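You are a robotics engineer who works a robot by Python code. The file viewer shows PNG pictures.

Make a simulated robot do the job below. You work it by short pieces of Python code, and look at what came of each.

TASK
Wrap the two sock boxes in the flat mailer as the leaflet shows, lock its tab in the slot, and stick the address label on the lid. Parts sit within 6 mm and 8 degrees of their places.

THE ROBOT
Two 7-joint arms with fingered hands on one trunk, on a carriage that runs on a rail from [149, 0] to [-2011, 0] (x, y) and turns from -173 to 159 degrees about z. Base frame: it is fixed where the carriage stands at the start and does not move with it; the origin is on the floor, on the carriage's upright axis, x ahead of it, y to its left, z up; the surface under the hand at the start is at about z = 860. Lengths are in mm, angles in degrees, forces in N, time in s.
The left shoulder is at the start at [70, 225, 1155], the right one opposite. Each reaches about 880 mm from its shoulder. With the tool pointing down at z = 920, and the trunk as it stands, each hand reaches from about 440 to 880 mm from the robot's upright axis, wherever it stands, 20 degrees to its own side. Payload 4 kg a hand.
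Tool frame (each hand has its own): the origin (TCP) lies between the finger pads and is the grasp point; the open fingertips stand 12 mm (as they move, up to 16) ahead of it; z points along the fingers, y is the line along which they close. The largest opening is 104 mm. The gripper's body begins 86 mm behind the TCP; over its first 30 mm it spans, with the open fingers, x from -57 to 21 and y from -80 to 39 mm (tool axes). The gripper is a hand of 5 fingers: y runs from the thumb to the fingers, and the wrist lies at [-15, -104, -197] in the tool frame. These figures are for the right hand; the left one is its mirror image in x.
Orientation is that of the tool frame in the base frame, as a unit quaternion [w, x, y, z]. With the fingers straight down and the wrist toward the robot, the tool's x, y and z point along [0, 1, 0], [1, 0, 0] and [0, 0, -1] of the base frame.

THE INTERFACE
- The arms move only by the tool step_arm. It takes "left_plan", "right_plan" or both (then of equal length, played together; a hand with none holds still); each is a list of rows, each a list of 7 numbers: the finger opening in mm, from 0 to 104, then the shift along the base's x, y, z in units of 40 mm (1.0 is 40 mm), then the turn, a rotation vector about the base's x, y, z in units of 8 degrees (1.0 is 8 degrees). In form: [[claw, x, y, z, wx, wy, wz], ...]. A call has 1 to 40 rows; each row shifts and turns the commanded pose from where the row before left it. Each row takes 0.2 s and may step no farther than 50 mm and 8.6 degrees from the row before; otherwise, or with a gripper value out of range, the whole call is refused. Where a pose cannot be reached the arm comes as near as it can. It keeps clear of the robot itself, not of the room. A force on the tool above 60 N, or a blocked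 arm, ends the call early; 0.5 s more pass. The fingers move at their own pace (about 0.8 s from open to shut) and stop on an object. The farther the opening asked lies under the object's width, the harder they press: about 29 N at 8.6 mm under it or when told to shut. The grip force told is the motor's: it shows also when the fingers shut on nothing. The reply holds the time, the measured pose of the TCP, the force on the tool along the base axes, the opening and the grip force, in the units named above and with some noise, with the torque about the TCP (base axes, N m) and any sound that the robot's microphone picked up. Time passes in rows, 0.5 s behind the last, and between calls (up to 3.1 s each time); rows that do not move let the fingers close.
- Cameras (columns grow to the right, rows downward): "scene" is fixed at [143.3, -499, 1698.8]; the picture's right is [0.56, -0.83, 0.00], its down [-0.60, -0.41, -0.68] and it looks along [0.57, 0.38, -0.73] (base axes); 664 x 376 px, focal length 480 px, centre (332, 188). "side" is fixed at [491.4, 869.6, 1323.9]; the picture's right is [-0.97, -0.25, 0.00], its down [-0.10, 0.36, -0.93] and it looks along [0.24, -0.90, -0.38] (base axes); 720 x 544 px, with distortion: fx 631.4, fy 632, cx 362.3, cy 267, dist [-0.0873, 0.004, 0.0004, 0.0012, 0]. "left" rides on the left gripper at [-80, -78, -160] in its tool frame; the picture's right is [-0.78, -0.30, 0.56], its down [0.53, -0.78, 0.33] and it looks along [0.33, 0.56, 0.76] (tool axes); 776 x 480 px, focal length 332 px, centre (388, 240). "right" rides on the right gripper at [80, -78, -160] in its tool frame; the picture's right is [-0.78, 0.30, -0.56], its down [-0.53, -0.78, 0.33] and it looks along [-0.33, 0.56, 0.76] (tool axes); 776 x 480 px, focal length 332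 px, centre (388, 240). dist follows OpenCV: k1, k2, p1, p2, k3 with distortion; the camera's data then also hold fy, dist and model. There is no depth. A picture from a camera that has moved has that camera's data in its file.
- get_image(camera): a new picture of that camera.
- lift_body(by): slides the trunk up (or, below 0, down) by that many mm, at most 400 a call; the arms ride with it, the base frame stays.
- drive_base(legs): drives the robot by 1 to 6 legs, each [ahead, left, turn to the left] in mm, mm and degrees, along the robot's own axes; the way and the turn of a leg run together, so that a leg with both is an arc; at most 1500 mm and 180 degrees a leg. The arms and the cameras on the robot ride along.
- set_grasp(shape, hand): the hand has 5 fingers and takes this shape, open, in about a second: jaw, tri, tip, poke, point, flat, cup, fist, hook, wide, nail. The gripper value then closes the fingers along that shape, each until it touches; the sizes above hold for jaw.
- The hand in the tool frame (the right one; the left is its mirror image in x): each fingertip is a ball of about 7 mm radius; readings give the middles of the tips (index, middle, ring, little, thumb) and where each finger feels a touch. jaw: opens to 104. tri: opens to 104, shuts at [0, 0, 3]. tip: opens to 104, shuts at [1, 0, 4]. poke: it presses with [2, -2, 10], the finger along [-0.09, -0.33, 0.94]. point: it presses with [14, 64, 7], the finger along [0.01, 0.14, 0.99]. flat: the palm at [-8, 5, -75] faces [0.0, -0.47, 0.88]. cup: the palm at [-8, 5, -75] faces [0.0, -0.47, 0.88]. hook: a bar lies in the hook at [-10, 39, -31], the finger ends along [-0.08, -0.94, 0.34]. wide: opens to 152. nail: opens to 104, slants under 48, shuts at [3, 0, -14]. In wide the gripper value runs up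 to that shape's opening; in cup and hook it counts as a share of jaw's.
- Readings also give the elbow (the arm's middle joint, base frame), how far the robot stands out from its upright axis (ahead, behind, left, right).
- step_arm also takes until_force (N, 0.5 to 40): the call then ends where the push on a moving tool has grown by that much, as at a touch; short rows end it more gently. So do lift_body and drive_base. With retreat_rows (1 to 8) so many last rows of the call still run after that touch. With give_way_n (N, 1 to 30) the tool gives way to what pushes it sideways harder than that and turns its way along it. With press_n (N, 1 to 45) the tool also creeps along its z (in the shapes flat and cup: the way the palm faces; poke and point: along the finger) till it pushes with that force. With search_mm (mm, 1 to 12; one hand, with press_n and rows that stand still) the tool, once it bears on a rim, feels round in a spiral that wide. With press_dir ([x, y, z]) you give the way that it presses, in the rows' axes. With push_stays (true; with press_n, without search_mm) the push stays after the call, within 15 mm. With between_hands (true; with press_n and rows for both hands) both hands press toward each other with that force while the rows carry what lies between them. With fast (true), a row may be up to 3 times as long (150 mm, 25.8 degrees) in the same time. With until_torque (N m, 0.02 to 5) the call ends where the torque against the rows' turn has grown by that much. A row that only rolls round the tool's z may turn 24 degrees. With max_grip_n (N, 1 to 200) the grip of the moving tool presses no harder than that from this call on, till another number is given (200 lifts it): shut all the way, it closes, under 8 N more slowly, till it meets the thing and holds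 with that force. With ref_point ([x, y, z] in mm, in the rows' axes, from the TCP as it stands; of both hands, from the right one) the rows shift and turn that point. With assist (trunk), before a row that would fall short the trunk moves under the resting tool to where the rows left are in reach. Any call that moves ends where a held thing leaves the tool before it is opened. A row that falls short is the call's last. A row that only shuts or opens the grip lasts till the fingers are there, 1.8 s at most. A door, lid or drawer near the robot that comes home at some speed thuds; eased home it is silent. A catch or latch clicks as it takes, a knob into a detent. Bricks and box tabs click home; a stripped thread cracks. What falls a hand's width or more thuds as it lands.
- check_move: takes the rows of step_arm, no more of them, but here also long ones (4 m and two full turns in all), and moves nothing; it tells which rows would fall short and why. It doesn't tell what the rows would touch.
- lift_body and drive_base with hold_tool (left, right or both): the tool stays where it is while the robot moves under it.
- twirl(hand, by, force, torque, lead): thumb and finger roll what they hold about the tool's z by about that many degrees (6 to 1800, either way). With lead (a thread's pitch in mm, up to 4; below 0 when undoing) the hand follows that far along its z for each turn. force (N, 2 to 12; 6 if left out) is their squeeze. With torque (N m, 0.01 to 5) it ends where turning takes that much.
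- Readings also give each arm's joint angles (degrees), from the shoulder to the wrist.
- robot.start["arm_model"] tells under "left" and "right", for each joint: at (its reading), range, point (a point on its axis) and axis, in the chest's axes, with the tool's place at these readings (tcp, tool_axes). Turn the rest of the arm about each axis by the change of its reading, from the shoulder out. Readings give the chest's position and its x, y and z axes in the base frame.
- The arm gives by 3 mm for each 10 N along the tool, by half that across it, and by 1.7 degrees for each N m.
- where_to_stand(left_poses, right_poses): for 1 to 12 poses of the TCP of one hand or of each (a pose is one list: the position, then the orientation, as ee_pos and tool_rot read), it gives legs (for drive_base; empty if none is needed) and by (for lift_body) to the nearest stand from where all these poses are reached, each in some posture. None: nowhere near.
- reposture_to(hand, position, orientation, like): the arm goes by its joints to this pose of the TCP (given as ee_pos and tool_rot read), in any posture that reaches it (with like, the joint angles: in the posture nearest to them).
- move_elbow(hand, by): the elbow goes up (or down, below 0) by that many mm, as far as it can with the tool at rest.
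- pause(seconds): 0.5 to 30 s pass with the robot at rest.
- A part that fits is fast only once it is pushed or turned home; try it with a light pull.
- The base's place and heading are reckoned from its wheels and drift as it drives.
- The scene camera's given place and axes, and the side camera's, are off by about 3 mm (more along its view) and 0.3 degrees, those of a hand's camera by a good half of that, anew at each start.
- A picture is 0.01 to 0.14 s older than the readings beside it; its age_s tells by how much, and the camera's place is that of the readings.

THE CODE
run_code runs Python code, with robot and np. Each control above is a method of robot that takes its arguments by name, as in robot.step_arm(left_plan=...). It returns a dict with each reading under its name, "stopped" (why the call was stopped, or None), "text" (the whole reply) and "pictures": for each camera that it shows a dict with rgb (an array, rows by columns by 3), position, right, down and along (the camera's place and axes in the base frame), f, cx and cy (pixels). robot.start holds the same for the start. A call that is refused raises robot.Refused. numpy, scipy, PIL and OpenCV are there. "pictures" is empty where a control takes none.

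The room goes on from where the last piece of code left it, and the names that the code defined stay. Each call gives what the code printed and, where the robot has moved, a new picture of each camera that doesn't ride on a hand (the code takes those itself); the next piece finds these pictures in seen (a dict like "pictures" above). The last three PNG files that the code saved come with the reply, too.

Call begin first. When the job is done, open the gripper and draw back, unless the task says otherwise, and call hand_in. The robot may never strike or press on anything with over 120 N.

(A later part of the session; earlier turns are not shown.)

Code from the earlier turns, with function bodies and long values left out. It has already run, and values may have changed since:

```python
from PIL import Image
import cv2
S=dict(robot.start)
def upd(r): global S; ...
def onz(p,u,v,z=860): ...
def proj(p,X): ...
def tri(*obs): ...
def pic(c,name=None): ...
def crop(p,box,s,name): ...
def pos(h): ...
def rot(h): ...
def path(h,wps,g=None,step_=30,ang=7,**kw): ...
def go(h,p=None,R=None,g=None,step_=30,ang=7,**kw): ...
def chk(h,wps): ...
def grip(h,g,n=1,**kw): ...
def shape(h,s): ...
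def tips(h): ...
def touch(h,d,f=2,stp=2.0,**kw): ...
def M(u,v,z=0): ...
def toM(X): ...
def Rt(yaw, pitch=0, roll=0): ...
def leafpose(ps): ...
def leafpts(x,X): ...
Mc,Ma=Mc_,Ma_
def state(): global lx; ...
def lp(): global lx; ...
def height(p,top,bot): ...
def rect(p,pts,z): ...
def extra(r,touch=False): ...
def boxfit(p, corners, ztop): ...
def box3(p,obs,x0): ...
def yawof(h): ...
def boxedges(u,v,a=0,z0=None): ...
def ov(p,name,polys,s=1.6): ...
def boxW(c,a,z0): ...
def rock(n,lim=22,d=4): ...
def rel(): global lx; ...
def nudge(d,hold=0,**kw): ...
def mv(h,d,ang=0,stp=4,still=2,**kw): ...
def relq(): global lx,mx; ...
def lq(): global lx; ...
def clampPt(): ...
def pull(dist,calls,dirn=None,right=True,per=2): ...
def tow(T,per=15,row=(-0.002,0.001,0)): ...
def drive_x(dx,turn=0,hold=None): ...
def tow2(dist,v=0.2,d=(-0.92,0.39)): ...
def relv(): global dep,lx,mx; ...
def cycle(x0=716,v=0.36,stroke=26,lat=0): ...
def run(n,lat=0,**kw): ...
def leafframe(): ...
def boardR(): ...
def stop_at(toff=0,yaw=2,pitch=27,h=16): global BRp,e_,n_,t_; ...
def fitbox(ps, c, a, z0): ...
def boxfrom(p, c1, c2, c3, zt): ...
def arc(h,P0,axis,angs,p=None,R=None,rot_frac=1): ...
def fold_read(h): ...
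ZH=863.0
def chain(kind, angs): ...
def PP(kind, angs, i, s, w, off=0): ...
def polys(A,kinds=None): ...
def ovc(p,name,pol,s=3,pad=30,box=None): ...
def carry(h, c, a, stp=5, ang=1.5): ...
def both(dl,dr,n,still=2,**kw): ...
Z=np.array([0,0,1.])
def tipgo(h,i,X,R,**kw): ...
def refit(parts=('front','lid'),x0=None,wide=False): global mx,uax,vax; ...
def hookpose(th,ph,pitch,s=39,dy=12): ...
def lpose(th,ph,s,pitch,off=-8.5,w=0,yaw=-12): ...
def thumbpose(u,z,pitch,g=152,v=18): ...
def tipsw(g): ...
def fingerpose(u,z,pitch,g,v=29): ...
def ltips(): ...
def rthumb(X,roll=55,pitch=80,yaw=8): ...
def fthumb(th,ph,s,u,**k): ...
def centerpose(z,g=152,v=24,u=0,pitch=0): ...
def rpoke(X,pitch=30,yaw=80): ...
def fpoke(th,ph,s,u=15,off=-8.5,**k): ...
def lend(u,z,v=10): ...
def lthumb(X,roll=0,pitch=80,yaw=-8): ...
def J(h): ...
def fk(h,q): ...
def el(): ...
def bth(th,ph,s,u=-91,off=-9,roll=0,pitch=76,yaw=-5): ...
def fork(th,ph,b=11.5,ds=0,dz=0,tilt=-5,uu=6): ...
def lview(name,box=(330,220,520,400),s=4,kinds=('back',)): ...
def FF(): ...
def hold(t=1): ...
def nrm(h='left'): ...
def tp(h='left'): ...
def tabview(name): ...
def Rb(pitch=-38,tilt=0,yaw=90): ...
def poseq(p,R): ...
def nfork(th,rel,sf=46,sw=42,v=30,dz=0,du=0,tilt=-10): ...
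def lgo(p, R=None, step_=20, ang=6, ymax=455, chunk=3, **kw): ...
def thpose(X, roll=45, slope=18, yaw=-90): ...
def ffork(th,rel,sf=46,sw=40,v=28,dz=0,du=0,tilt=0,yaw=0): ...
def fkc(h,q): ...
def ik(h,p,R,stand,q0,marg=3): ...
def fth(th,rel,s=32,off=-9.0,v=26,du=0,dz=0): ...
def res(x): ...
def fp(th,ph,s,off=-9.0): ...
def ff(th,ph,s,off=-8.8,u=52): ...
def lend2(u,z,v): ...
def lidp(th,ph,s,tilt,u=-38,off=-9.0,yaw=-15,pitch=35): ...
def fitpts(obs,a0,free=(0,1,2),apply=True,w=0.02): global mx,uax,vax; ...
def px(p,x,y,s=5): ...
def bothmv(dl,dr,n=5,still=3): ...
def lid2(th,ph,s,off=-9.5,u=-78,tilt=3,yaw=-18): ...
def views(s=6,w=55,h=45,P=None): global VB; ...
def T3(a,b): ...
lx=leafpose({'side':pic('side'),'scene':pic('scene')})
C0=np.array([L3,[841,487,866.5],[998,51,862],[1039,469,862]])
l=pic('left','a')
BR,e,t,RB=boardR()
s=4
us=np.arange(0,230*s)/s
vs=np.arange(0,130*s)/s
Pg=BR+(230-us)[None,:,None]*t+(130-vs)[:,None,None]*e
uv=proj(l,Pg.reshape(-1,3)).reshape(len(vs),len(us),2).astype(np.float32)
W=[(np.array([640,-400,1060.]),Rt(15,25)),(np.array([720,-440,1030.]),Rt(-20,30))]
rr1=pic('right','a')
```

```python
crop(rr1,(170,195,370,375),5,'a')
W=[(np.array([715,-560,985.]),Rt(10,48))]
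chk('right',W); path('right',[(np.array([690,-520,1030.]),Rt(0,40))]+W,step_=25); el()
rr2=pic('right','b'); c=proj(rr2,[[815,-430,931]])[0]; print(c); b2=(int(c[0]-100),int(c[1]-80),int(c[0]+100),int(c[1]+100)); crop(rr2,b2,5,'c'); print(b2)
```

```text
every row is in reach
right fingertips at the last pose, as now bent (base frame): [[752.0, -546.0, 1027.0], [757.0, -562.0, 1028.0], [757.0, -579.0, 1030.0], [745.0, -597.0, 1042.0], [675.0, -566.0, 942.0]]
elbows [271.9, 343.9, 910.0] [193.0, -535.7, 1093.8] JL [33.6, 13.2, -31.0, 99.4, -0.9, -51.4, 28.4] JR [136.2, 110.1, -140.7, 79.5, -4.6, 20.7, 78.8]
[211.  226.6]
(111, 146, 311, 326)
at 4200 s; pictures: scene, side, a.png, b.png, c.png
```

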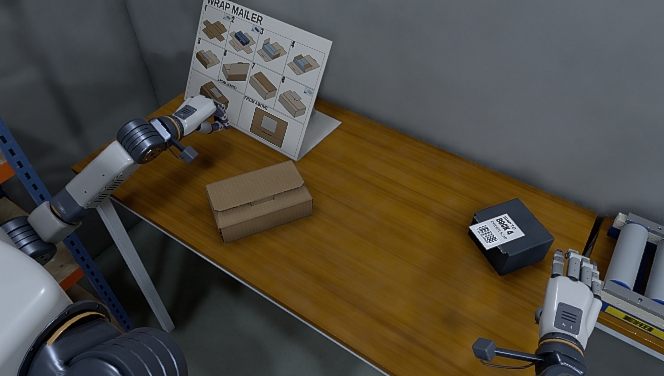

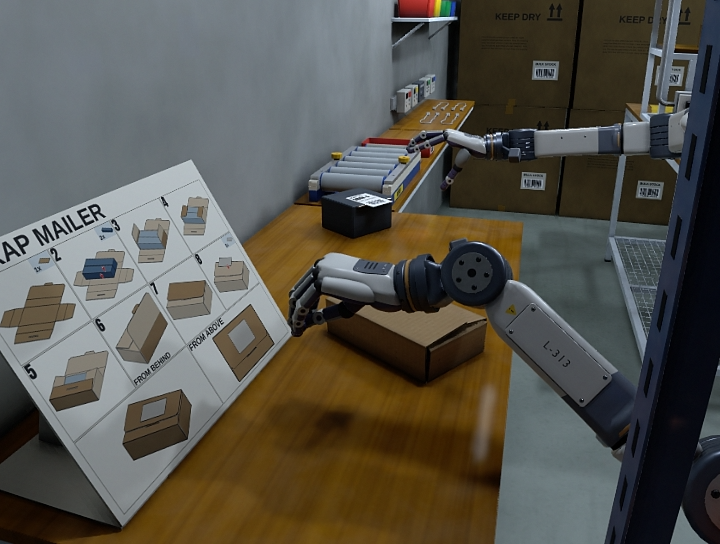

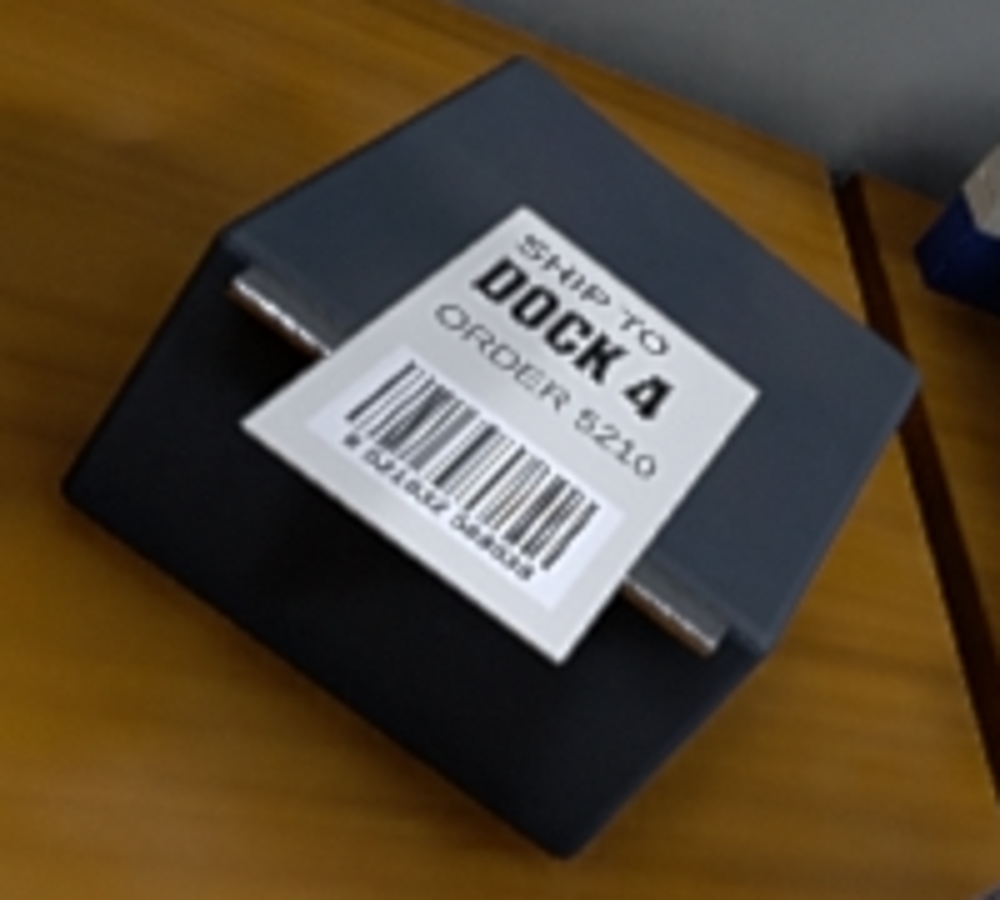

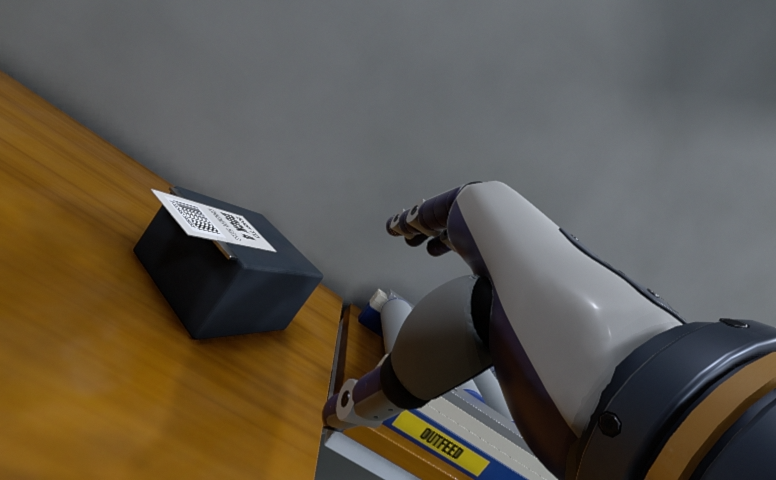

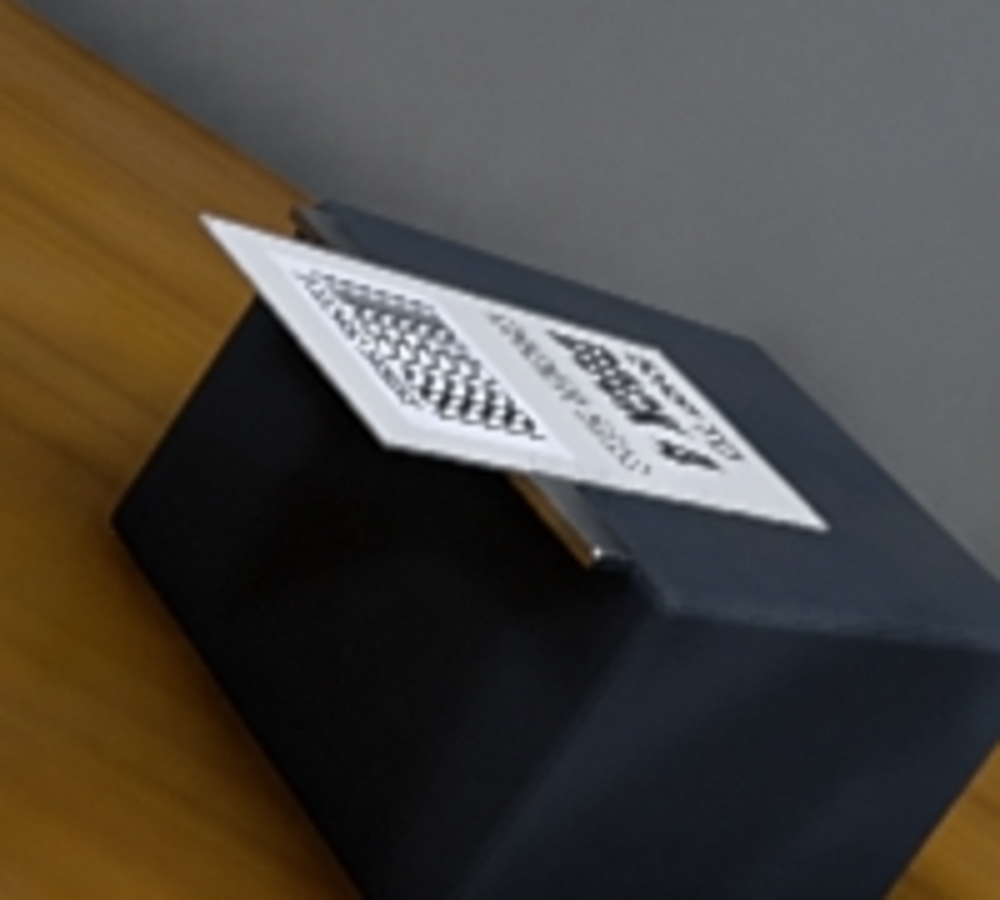

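```python
a_=[(241,425),(560,662),(760,392),(522,206),(712,648)]; b_=[(201,214),(386,445),(829,529),(655,349),(592,562)]
LC=[]
for a,b in zip(a_,b_):
    X,e_=tri((rr1,170+a[0]/5,195+a[1]/5),(rr2,111+b[0]/5,146+b[1]/5)); LC.append(X); print(X,e_)
LC=np.array(LC); d=(LC[2]+LC[3]-LC[0]-LC[1])/2; La=np.degrees(np.arctan2(d[1],d[0])); print(np.linalg.norm(d),La,np.linalg.norm(LC[0]-LC[1]),'overhang',(LC[4]-LC[1])@d/np.linalg.norm(d))
Lu=d/np.linalg.norm(d); Ln=(LC[0]+LC[1])/2
pp=Ln+11*Lu; Rp=Rt(La,62)
pl=M(-34,15.7,ZH+56+32); Rpl=Rt(Ma,66)
q0=np.array([30,10,-30,100,0,-20,20.])
for st in [(70,-35,1150),(120,-35,1150),(120,-45,1150),(70,-45,1150),(120,-45,1220)]: print('pick',st,ik('left',pp,Rp,st,q0))
for st in [(70,12,1178),(0,10,1150),(-40,10,1150),(0,0,1150),(-40,20,1150),(0,25,1178)]:
    print('place',st,ik('left',pl,Rpl,st,q0),ik('right',M(35,15,ZH+66),Rt(Ma+100,30),st,np.array([20,60,-10,100,110,-55,-30.])))
```

```text
[ 797.7 -384.4  936.2] [0.2 0.2]
[ 765.6 -434.3  935.5] [0. 0.]
[ 839.7 -483.3  936.4] [0.2 0.2]
[ 872.  -432.9  936.8] [0.1 0.1]
[ 775.1 -463.8  933.8] [0.4 0.4]
88.75391786638963 -33.29457866960018 59.35783068787932 overhang 24.042910648536253
pick (70, -35, 1150) (np.float64(0.0), array([ 44.,   1., -33.,  59., -73., -29.,  92.]), array([456.,  -1., 916.]))
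pick (120, -35, 1150) (np.float64(0.0), array([ 37.,  -1., -31.,  69., -70., -31.,  82.]), array([473.,   4., 888.]))
pick (120, -45, 1150) (np.float64(0.0), array([ 28.,   2., -15.,  81., -67., -28.,  69.]), array([457., -11., 859.]))
pick (70, -45, 1150) (np.float64(0.0), array([ 34.,   6., -17.,  72., -68., -26.,  77.]), array([446., -12., 880.]))
pick (120, -45, 1220) (np.float64(0.0), array([ 27.,   5., -22.,  71., -85., -30.,  95.]), array([466.,   5., 927.]))
place (70, 12, 1178) (np.float64(0.0), array([ 17.,  21., -40., 106.,   4.,  -1.,  24.]), array([174., 364., 874.])) (np.float64(0.0), array([ 35.,  35., -32.,  98.,  77., -48., -30.]), array([ 397., -350.,  954.]))
place (0, 10, 1150) (np.float64(0.0), array([ 28.,  20., -41.,  97.,   7.,  -2.,  26.]), array([175., 364., 871.])) (np.float64(0.0), array([ 48.,  28., -35.,  80.,  85., -52., -39.]), array([ 369., -317.,  959.]))
place (-40, 10, 1150) (np.float64(0.0), array([ 34.,  18., -44.,  88.,   7.,   1.,  28.]), array([167., 357., 887.])) (np.float64(0.0), array([ 55.,  26., -40.,  68.,  92., -51., -47.]), array([ 352., -300.,  985.]))
place (0, 0, 1150) (np.float64(0.0), array([ 17.,  26., -29., 106.,   6.,  -4.,  26.]), array([179., 367., 860.])) (np.float64(0.0), array([ 60.,  18., -52.,  68.,  95., -47., -46.]), array([ 360., -318.,  997.]))
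place (-40, 20, 1150) (np.float64(0.0), array([ 42.,   8., -54.,  77.,   6.,   6.,  32.]), array([159., 347., 906.])) (np.float64(0.0), array([ 45.,  40., -31.,  79.,  92., -49., -42.]), array([ 365., -317.,  975.]))
place (0, 25, 1178) (np.float64(0.0), array([ 38.,   6., -57.,  79.,   4.,   8.,  30.]), array([157., 344., 916.])) (np.float64(0.0), array([ 29.,  48., -21.,  92.,  89., -45., -38.]), array([ 381., -342.,  982.]))
at 4200 s; pictures: none, as the robot has not moved
```

```python
sd=pic('side'); print('trolley',onz(sd,612,262,150),onz(sd,630,335,150))
go('right',np.array([600,-640,1080.]),Rt(35,35),step_=25); el()
lgo(np.array([750,205,1065.]),Rt(10,52),step_=20)
drive_x(0,-20,hold='right'); el()
extra(upd(robot.move_elbow(hand='left',by=1065-S['left_elbow'][2]))); el()
drive_x(0,-26,hold='right'); el(); print(pos('left'),pos('right'))
```

```text
trolley [    9.3 -2318.8   150. ] [   19.8 -1506.3   150. ]
elbows [271.9, 343.9, 910.0] [217.4, -543.0, 1162.7] JL [33.5, 13.2, -31.0, 99.4, -0.9, -51.4, 28.4] JR [106.7, 100.9, -98.5, 48.3, -26.9, 77.1, 98.5]
elbows [309.3, 345.1, 942.8] [216.3, -542.7, 1163.5] JL [42.5, 12.3, -39.3, 101.2, -21.8, -57.8, 48.0] JR [106.6, 100.9, -98.1, 48.3, -27.1, 77.2, 98.7]
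None [71.5, -0.8, -8.1] [411.5, 243.7, 943.6] [197.7, -559.9, 1196.5]
elbows [411.5, 243.7, 943.6] [197.7, -559.9, 1196.5] JL [42.0, 12.3, -39.4, 101.1, -22.3, -57.3, 48.4] JR [96.5, 69.5, -102.5, 41.1, -11.5, 71.8, 93.3]
elbows [470.9, 314.2, 1061.8] [201.8, -560.4, 1192.2] JL [66.7, 27.9, -73.3, 101.2, -14.2, -67.0, 80.2] JR [96.7, 69.6, -102.5, 41.1, -11.6, 71.8, 93.5]
   > cut short: leg 1
None [73.3, 0.7, -19.6] [527.7, 226.5, 1063.2] [228.2, -535.6, 1185.9]
elbows [527.7, 226.5, 1063.2] [228.2, -535.6, 1185.9] JL [66.6, 27.9, -73.1, 101.1, -14.1, -66.9, 79.9] JR [91.9, 44.3, -98.8, 20.5, -10.3, 78.8, 92.3]
[ 755.7 -184.3 1066.6] [ 600.6 -639.3 1079.8]
at 4214 s; pictures: scene, side
```

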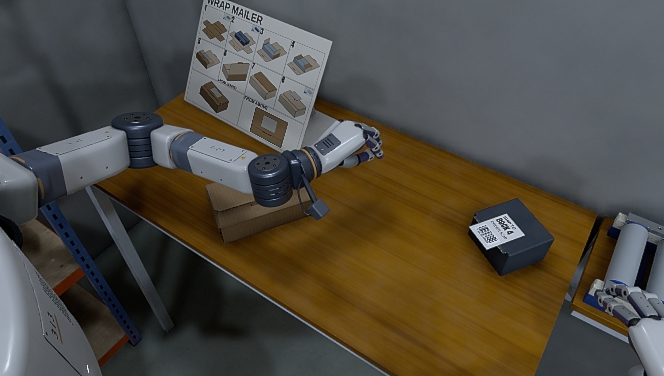

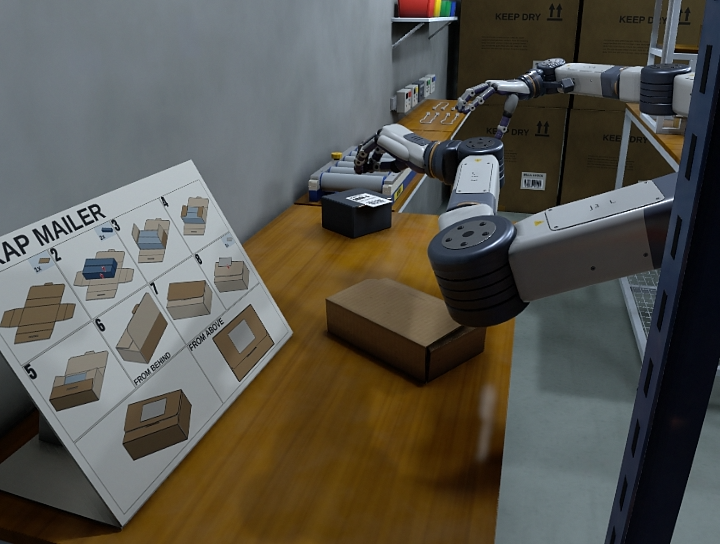

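```python
drive_x(0,-15); el(); print(pos('left'),pos('right'))
grip('left',34,2); T=np.array(S['left_fingertips']); print(T)
Lu=np.array([np.cos(np.radians(La)),np.sin(np.radians(La)),0]); Lv=np.cross(Z,Lu)
Rp=Rt(La,64); cz=np.array([0,0,3.4])
def lp(du,dz=0,dv=0): return (Ln+du*Lu+dv*Lv+dz*Z-Rp@cz,Rp)
W=[lp(-70,80),lp(-50,12)]
chk('left',W+[lp(13)])
for w in W: go('left',*w,step_=18); el()
print(np.round(fk('left',J('left'))[2][5:]))
l=pic('left'); ov(l,'a',[np.vstack([LC[:4],LC[:1]])],s=1.5); sd=pic('side'); crop(sd,(300,130,560,300),4,'b')
```

```text
None [69.9, 3.1, -34.6] [570.9, 101.2, 1065.0] [85.3, -554.6, 1186.2]
elbows [570.9, 101.2, 1065.0] [85.3, -554.6, 1186.2] JL [66.6, 27.9, -73.1, 101.1, -14.1, -66.9, 79.9] JR [91.9, 44.3, -98.8, 20.4, -10.3, 78.8, 92.3]
[ 684.  -355.6 1065.7] [ 417.9 -755.3 1080.5]
[[ -6.3  23.9   4.5]
 [ 10.6  23.4   3.9]
 [ 28.2  24.    0.2]
 [ 42.9  27.3 -11.9]
 [ -0.9 -25.5   3.4]]
every row is in reach
left fingertips at the last pose, as now bent (base frame): [[799.0, -427.0, 957.0], [809.0, -413.0, 957.0], [815.0, -397.0, 959.0], [815.0, -379.0, 967.0], [784.0, -410.0, 914.0]]
elbows [551.3, 87.2, 1027.2] [85.3, -554.6, 1186.2] JL [59.8, 23.5, -76.3, 87.0, -40.4, -62.1, 96.6] JR [91.9, 44.3, -98.8, 20.5, -10.3, 78.8, 92.3]
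elbows [537.0, 66.9, 999.2] [85.3, -554.6, 1186.2] JL [56.2, 19.3, -78.4, 74.1, -49.9, -58.5, 108.0] JR [92.0, 44.3, -98.9, 20.5, -10.3, 78.8, 92.4]
[[ 560. -246.  941.]
 [ 605. -275.  952.]]
at 4223 s; pictures: scene, side, a.png, b.png
```

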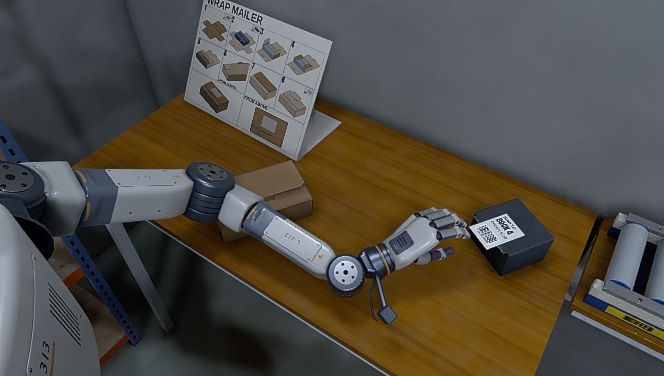

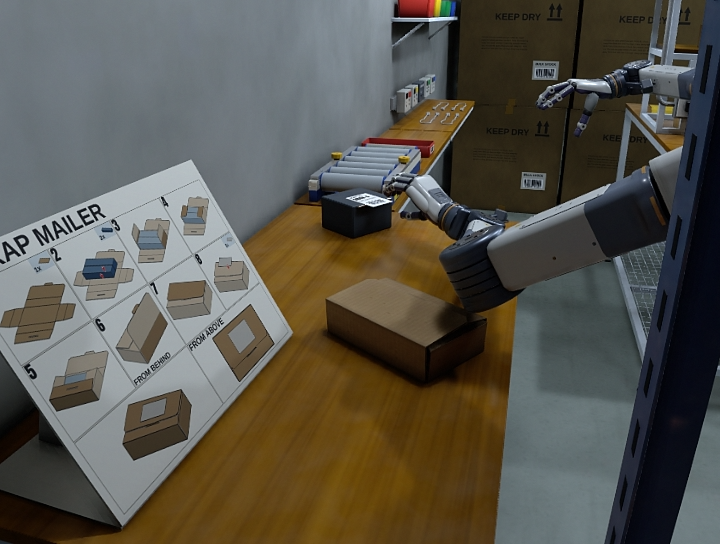

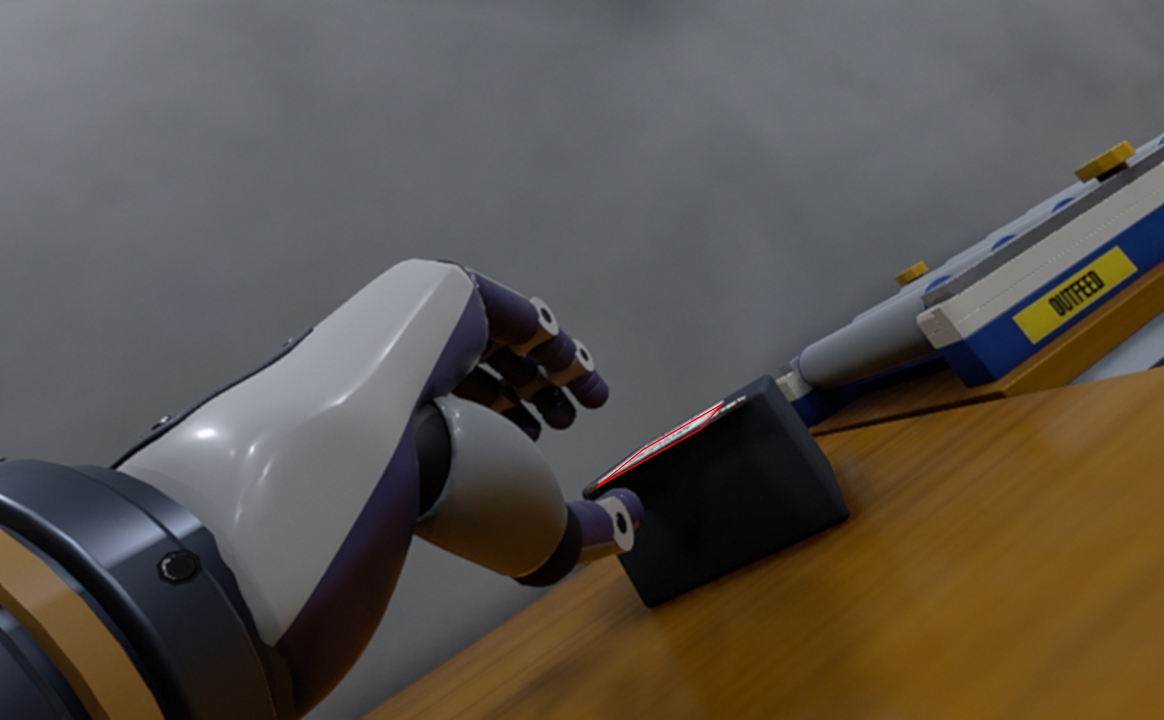

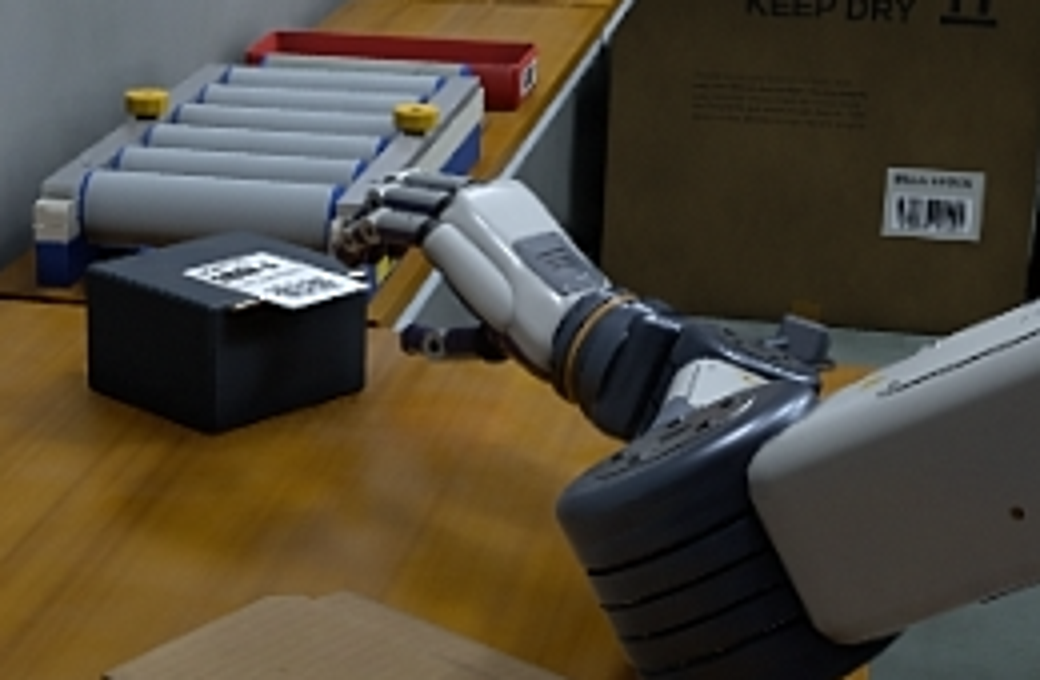

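```python
extra(upd(robot.move_elbow(hand='left',by=60))); el()
l1=pic('left'); c=proj(l1,[LC[:4].mean(0)])[0]; B1=(int(c[0]-70),int(c[1]-50)); crop(l1,(B1[0],B1[1],B1[0]+140,B1[1]+100),8,'a')
go('left',lp(-45,75)[0],Rt(La,45),step_=18); el()
l2=pic('left'); c=proj(l2,[LC[:4].mean(0)])[0]; B2=(int(c[0]-70),int(c[1]-60)); ovc(l2,'b',[np.vstack([LC[:4],LC[:1]])],s=8,box=(B2[0],B2[1],B2[0]+140,B2[1]+120))
```

```text
elbows [557.5, 50.0, 1060.3] [85.3, -554.6, 1186.2] JL [68.9, 19.4, -99.4, 74.0, -38.5, -67.4, 118.5] JR [92.0, 44.3, -98.8, 20.5, -10.3, 78.8, 92.3]
elbows [582.1, 62.5, 1128.6] [85.3, -554.6, 1186.2] JL [81.0, 23.4, -94.1, 83.3, -2.4, -61.7, 95.3] JR [92.0, 44.3, -98.9, 20.4, -10.3, 78.9, 92.4]
at 4228 s; pictures: scene, side, a.png, b.png
```

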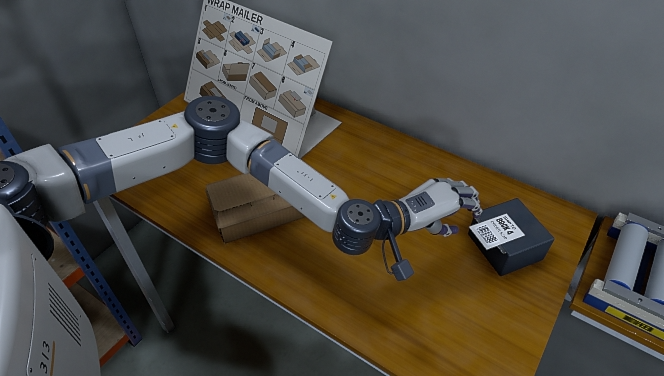

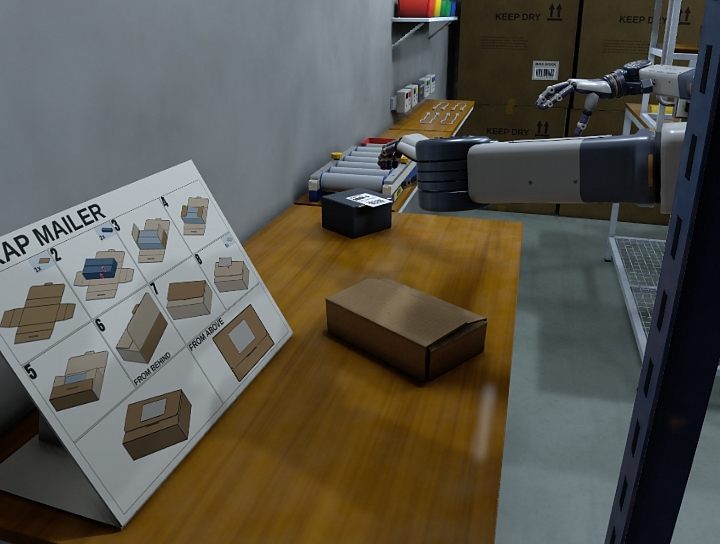

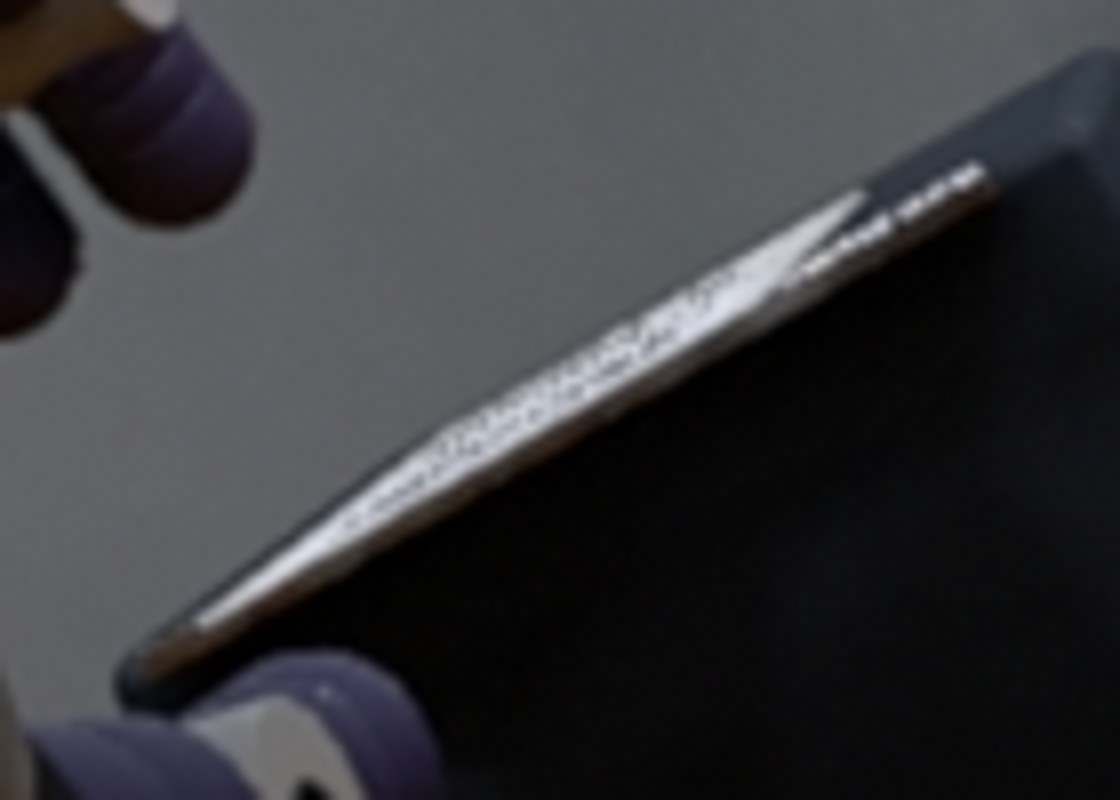

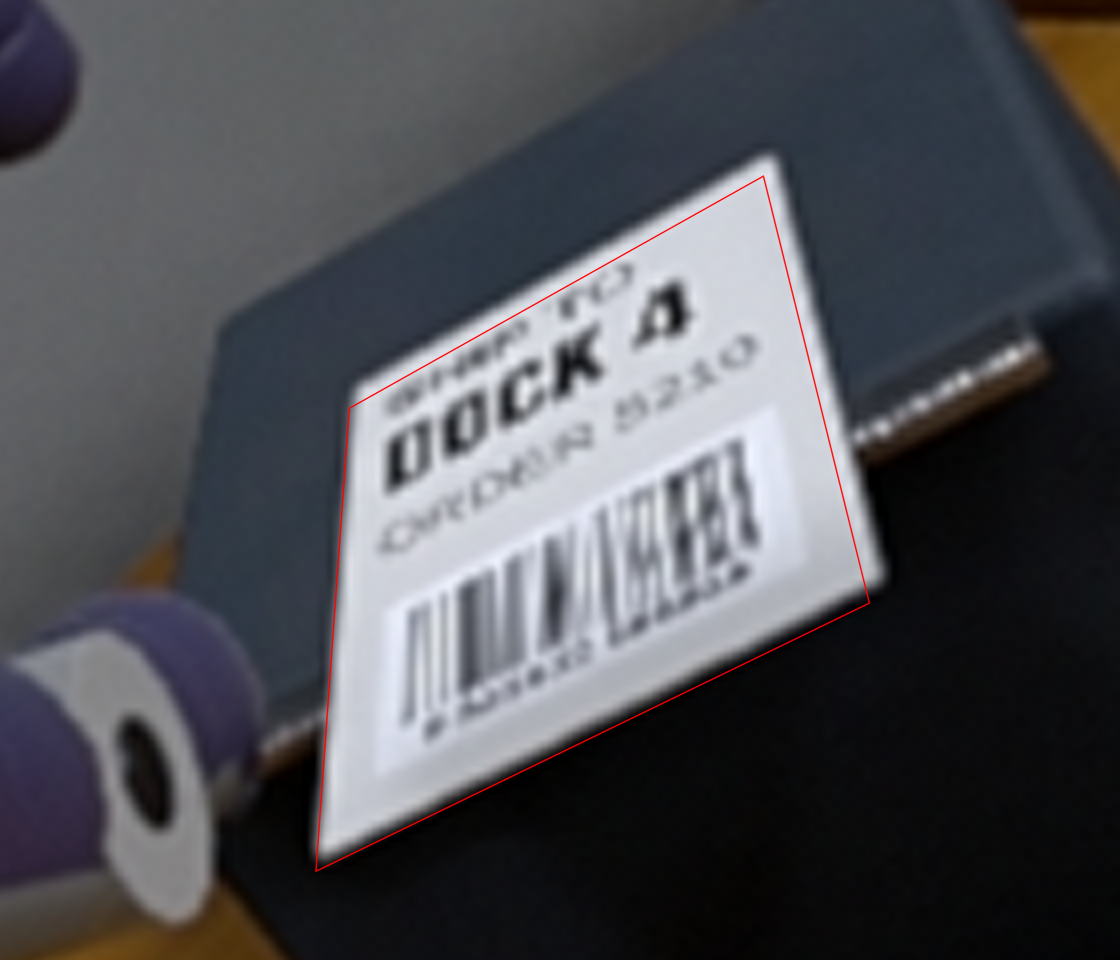

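```python
a_=[(196,628),(775,303),(868,190),(440,432)]; b_=[(316,862),(888,580),(773,152),(352,388)]
LC2=[]
for a,b in zip(a_,b_):
    X,e_=tri((l1,B1[0]+a[0]/8,B1[1]+a[1]/8),(l2,B2[0]+b[0]/8,B2[1]+b[1]/8)); LC2.append(X); print(X,e_,onz(l2,B2[0]+b[0]/8,B2[1]+b[1]/8,936.3))
LC2=np.array(LC2); zl=LC2[:,2].mean(); LC2=np.array([onz(l2,B2[0]+b[0]/8,B2[1]+b[1]/8,zl) for b in b_])
d=(LC2[2]+LC2[3]-LC2[0]-LC2[1])/2; La=np.degrees(np.arctan2(d[1],d[0])); Ln=(LC2[0]+LC2[1])/2; print(La,Ln,np.linalg.norm(d))
Lu=np.array([np.cos(np.radians(La)),np.sin(np.radians(La)),0]); Lv=np.cross(Z,Lu); Rp=Rt(La,65)
go('left',*lp(-75,75),step_=18)
shape('left','tri'); grip('left',26,3); T=np.array(S['left_fingertips']); print(T)
go('left',*lp(-30,2),step_=14); el(); print(np.round(fk('left',J('left'))[2][5:]))
l=pic('left'); crop(l,(330,220,520,380),6,'a')
```

```text
[ 796.7 -385.1  937.4] [0.2 0.2] [ 798.8 -385.1  936.3]
[ 763.7 -437.   936.8] [0.7 0.7] [ 764.8 -436.8  936.3]
[ 840.7 -486.3  937.4] [0.3 0.3] [ 843.  -487.6  936.3]
[ 872.7 -434.8  938.2] [0.2 0.2] [ 877.2 -436.1  936.3]
-33.03542061023014 [ 779.8 -410.5  937.5] 92.61897461860116
[[ -9.3  19.1   4.4]
 [  8.6  20.4   3.4]
 [ 25.4  -7.  -55.2]
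 [ 35.5  -8.2 -61.8]
 [ -0.1 -21.    3.1]]
elbows [552.5, 36.8, 1056.3] [82.7, -556.1, 1189.1] JL [68.0, 16.5, -99.2, 67.3, -39.8, -65.3, 121.1] JR [91.7, 44.3, -98.8, 20.5, -10.2, 78.8, 92.1]
[[ 572. -258.  931.]
 [ 617. -287.  942.]]
at 4236 s; pictures: scene, side, a.png
```

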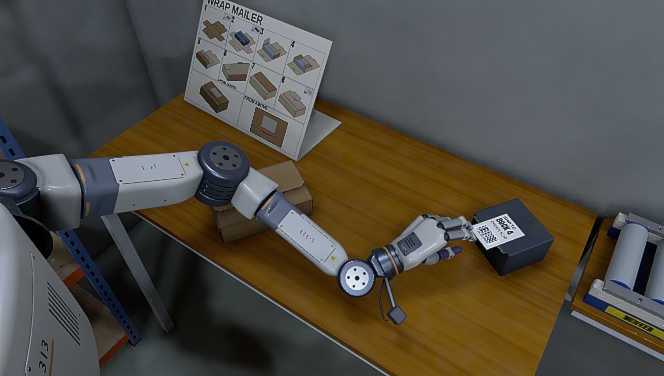

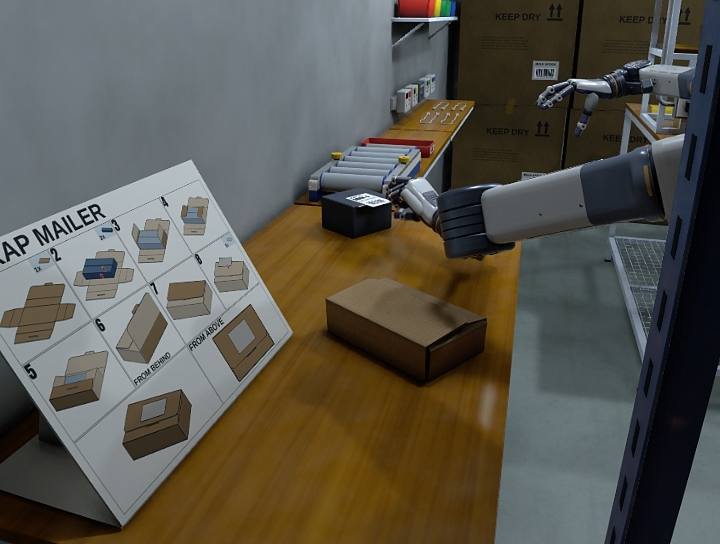

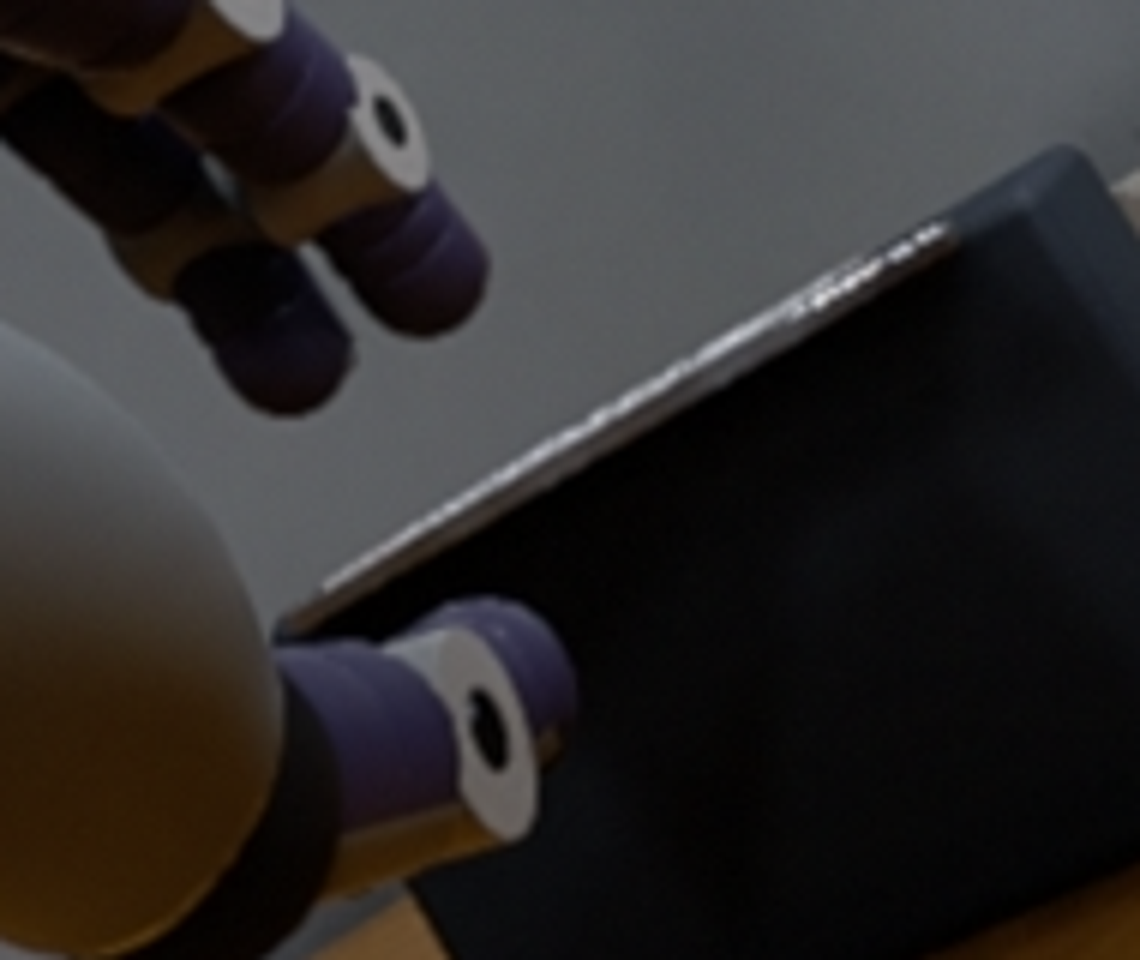

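```python
import inspect
print(S.keys())
print(pos('left'),rot('left'),tips('left'))
```

```text
dict_keys(['stopped', 'text', 'time_s', 'left_ee_pos', 'left_tool_rot', 'left_wrist_force', 'left_wrist_torque', 'left_finger_gap', 'left_finger_force', 'left_shape', 'left_fingertips', 'left_joint angles', 'left_elbow', 'right_ee_pos', 'right_tool_rot', 'right_wrist_force', 'right_wrist_torque', 'right_finger_gap', 'right_finger_force', 'right_shape', 'right_fingertips', 'right_joint angles', 'right_elbow', 'trunk travel left (down, up)', 'robot x, y, heading', 'stands out', 'chest position', 'chest axes', 'pictures', 'arm_model', "left joints allow a turn about the tool's z of", "right joints allow a turn about the tool's z of", 'left_mean force', 'right_mean force', 'right hand out of reach, approached as far as the arm can', 'right_touch', 'stopped in row 16 (right hand)', 'stopped in row 13 (right hand)', 'stopped in row 24 (right hand)', 'stopped in row 21 (right hand)', 'left_touch', 'stopped in row 10 (right hand)', 'stopped in row 22 (right hand)', 'right_still pressing with', 'stopped in row 16 (left hand)', 'stopped in row 11 (left hand)', 'stops so far', 'stopped in leg 1', 'stopped in row 3 (right hand)', 'stopped in row 13 (left hand)', 'stopped in row 17 (right hand)', 'stopped in row 14 (left hand)', 'stopped in row 4 (left hand)', 'stopped in row 20 (left hand)', 'stopped in row 15 (right hand)', 'stopped in row 12 (right hand)', 'stopped in row 8 (right hand)', 'stopped in row 21 (left hand)', 'stopped in row 7 (right hand)', 'stopped in row 11 (right hand)', 'stopped in row 3 (left hand)', 'stopped in row 7 (left hand)', 'stopped in row 5 (left hand)', 'the left forearm leant on something, up to 12 N', 'left hand out of reach, approached as far as the arm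 can', 'the left forearm leant on something, up to 26 N', 'stopped (left hand)', 'the left forearm leant on something, up to 14 N', 'stopped in row 9 (left hand)', 'heard', 'cut short'])
[ 751.7 -391.6  942. ] [[ 0.5  0.4  0.8]
 [ 0.8 -0.2 -0.5]
 [-0.   0.9 -0.4]] [[ 756.9 -405.9  957.4]
 [ 766.3 -390.7  959. ]
 [ 720.9 -341.6  959. ]
 [ 720.9 -329.6  960.7]
 [ 746.5 -388.4  921.7]]
at 4236 s; pictures: none, as the robot has not moved
```

```python
pL=pic('left'); 
lab=[np.array([Ln-29.75*Lv,Ln+29.75*Lv,Ln+29.75*Lv+89.5*Lu,Ln-29.75*Lv+89.5*Lu,Ln-29.75*Lv])]
ov(pL,'a',lab,1.6)
ps=pic('scene'); ov(ps,'b',lab,2)
pd=pic('side'); ov(pd,'c',lab,1.6)
print(Ln,Lu,Lv,cz,Rp, lp(13,0)[0]); el()
```

```text
[ 779.8 -410.5  937.5] [ 0.8 -0.5  0. ] [ 0.5  0.8 -0. ] [0.  0.  3.4] [[ 0.5  0.4  0.8]
 [ 0.8 -0.2 -0.5]
 [ 0.   0.9 -0.4]] [ 788.1 -415.9  938.9]
elbows [552.5, 36.8, 1056.3] [82.7, -556.1, 1189.1] JL [68.0, 16.5, -99.2, 67.3, -39.8, -65.3, 121.1] JR [91.7, 44.3, -98.8, 20.5, -10.2, 78.8, 92.1]
at 4240 s; pictures: a.png, b.png, c.png
```

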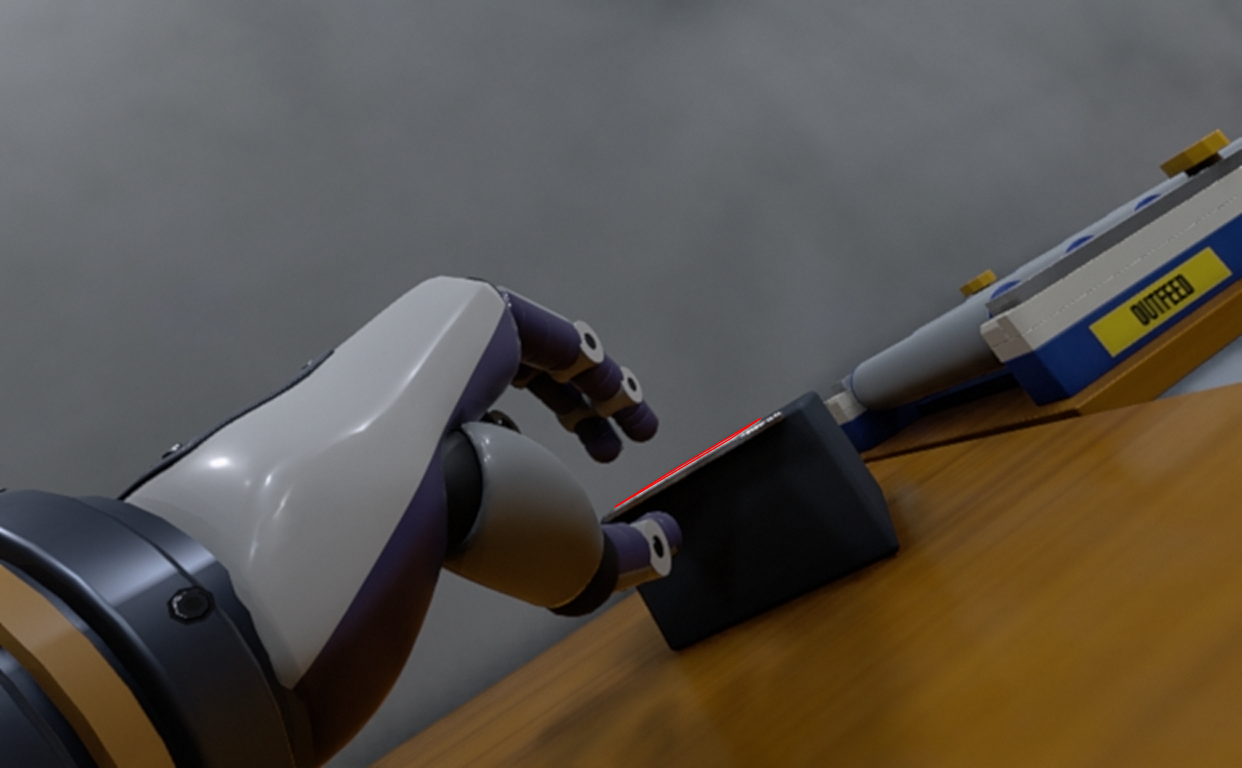

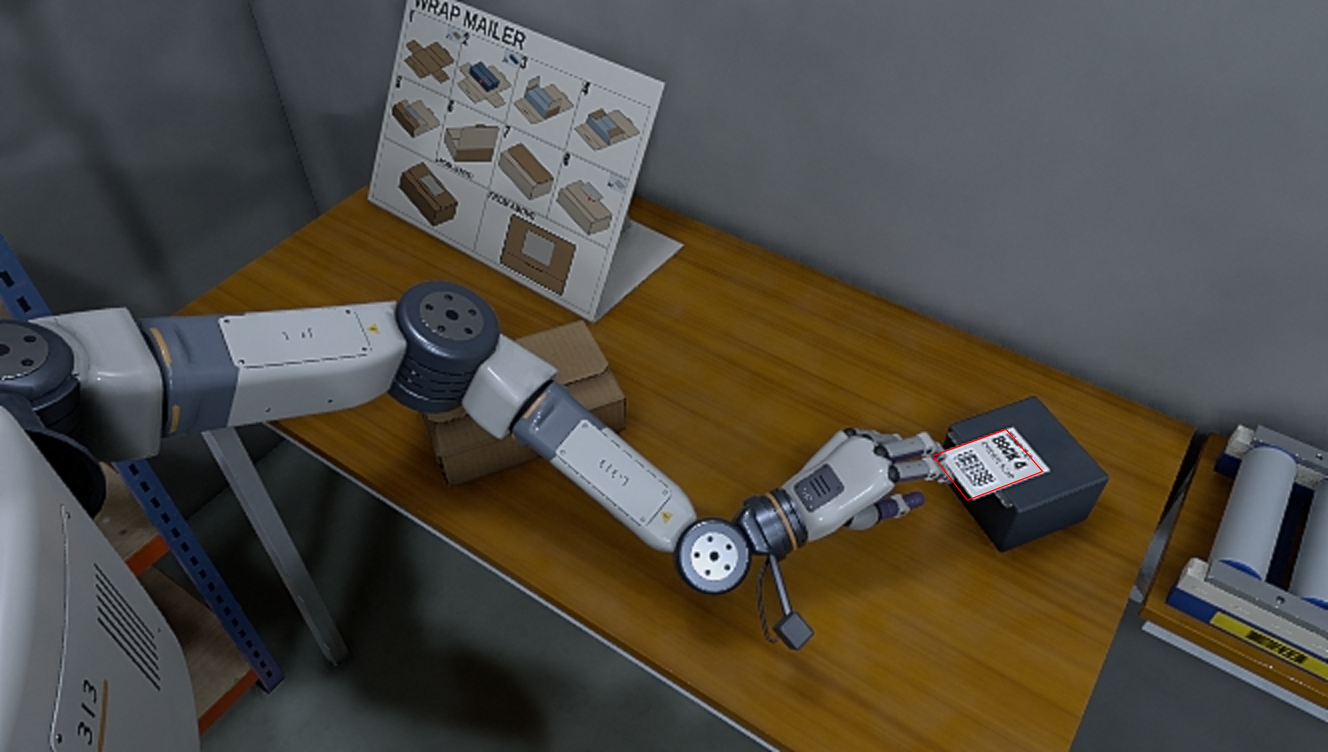

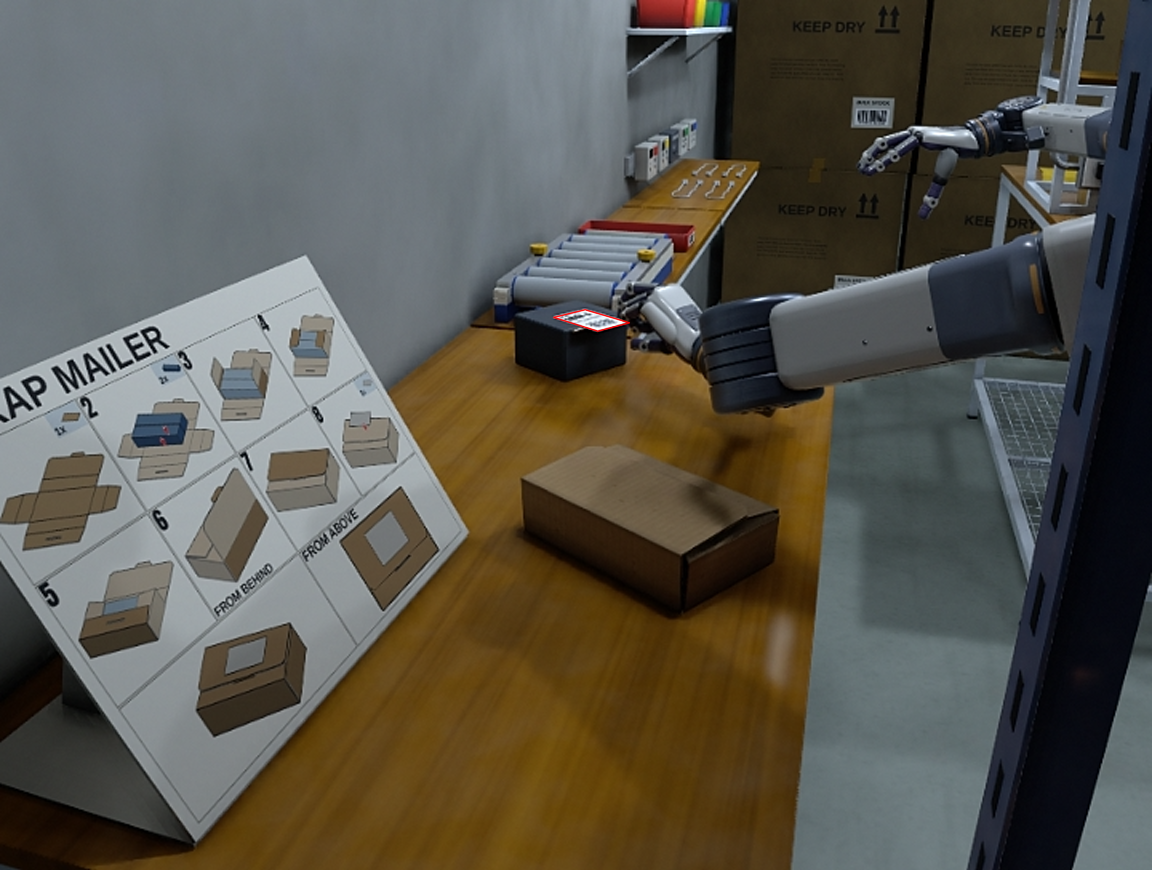

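```python
p,R=lp(13,0)
r=touch('left',p-pos('left'),f=2,stp=3)
hold(0.6)
T=tips('left'); print(np.round([[ (t-Ln)@Lu,(t-Ln)@Lv,t[2]-Ln[2]] for t in T],1))
pL=pic('left'); ovc(pL,'a',lab,4,pad=70)
ps=pic('scene'); ovc(ps,'b',lab,6,pad=50)
pd=pic('side'); ovc(pd,'c',lab,6,pad=50); el()
```

```text
touch: None [ 786.5 -415.2  939.6] F [-0.5, -0.3, 0.7]
FL [-0.28, 0.03, 0.26] FR [0.03, 0.19, -0.06] touch [False, True, False, False, False]
[[ 20.   -9.8  17.4]
 [ 19.6   8.1  19. ]
 [-45.2  24.7  19.1]
 [-51.7  34.8  20.8]
 [  1.7  -0.7 -18.3]]
elbows [535.7, 1.5, 1056.0] [85.3, -554.5, 1183.2] JL [69.3, 10.6, -100.3, 52.8, -40.4, -58.2, 127.2] JR [92.0, 44.3, -98.8, 20.5, -10.3, 78.9, 92.3]
at 4250 s; pictures: scene, side, a.png, b.png, c.png
```

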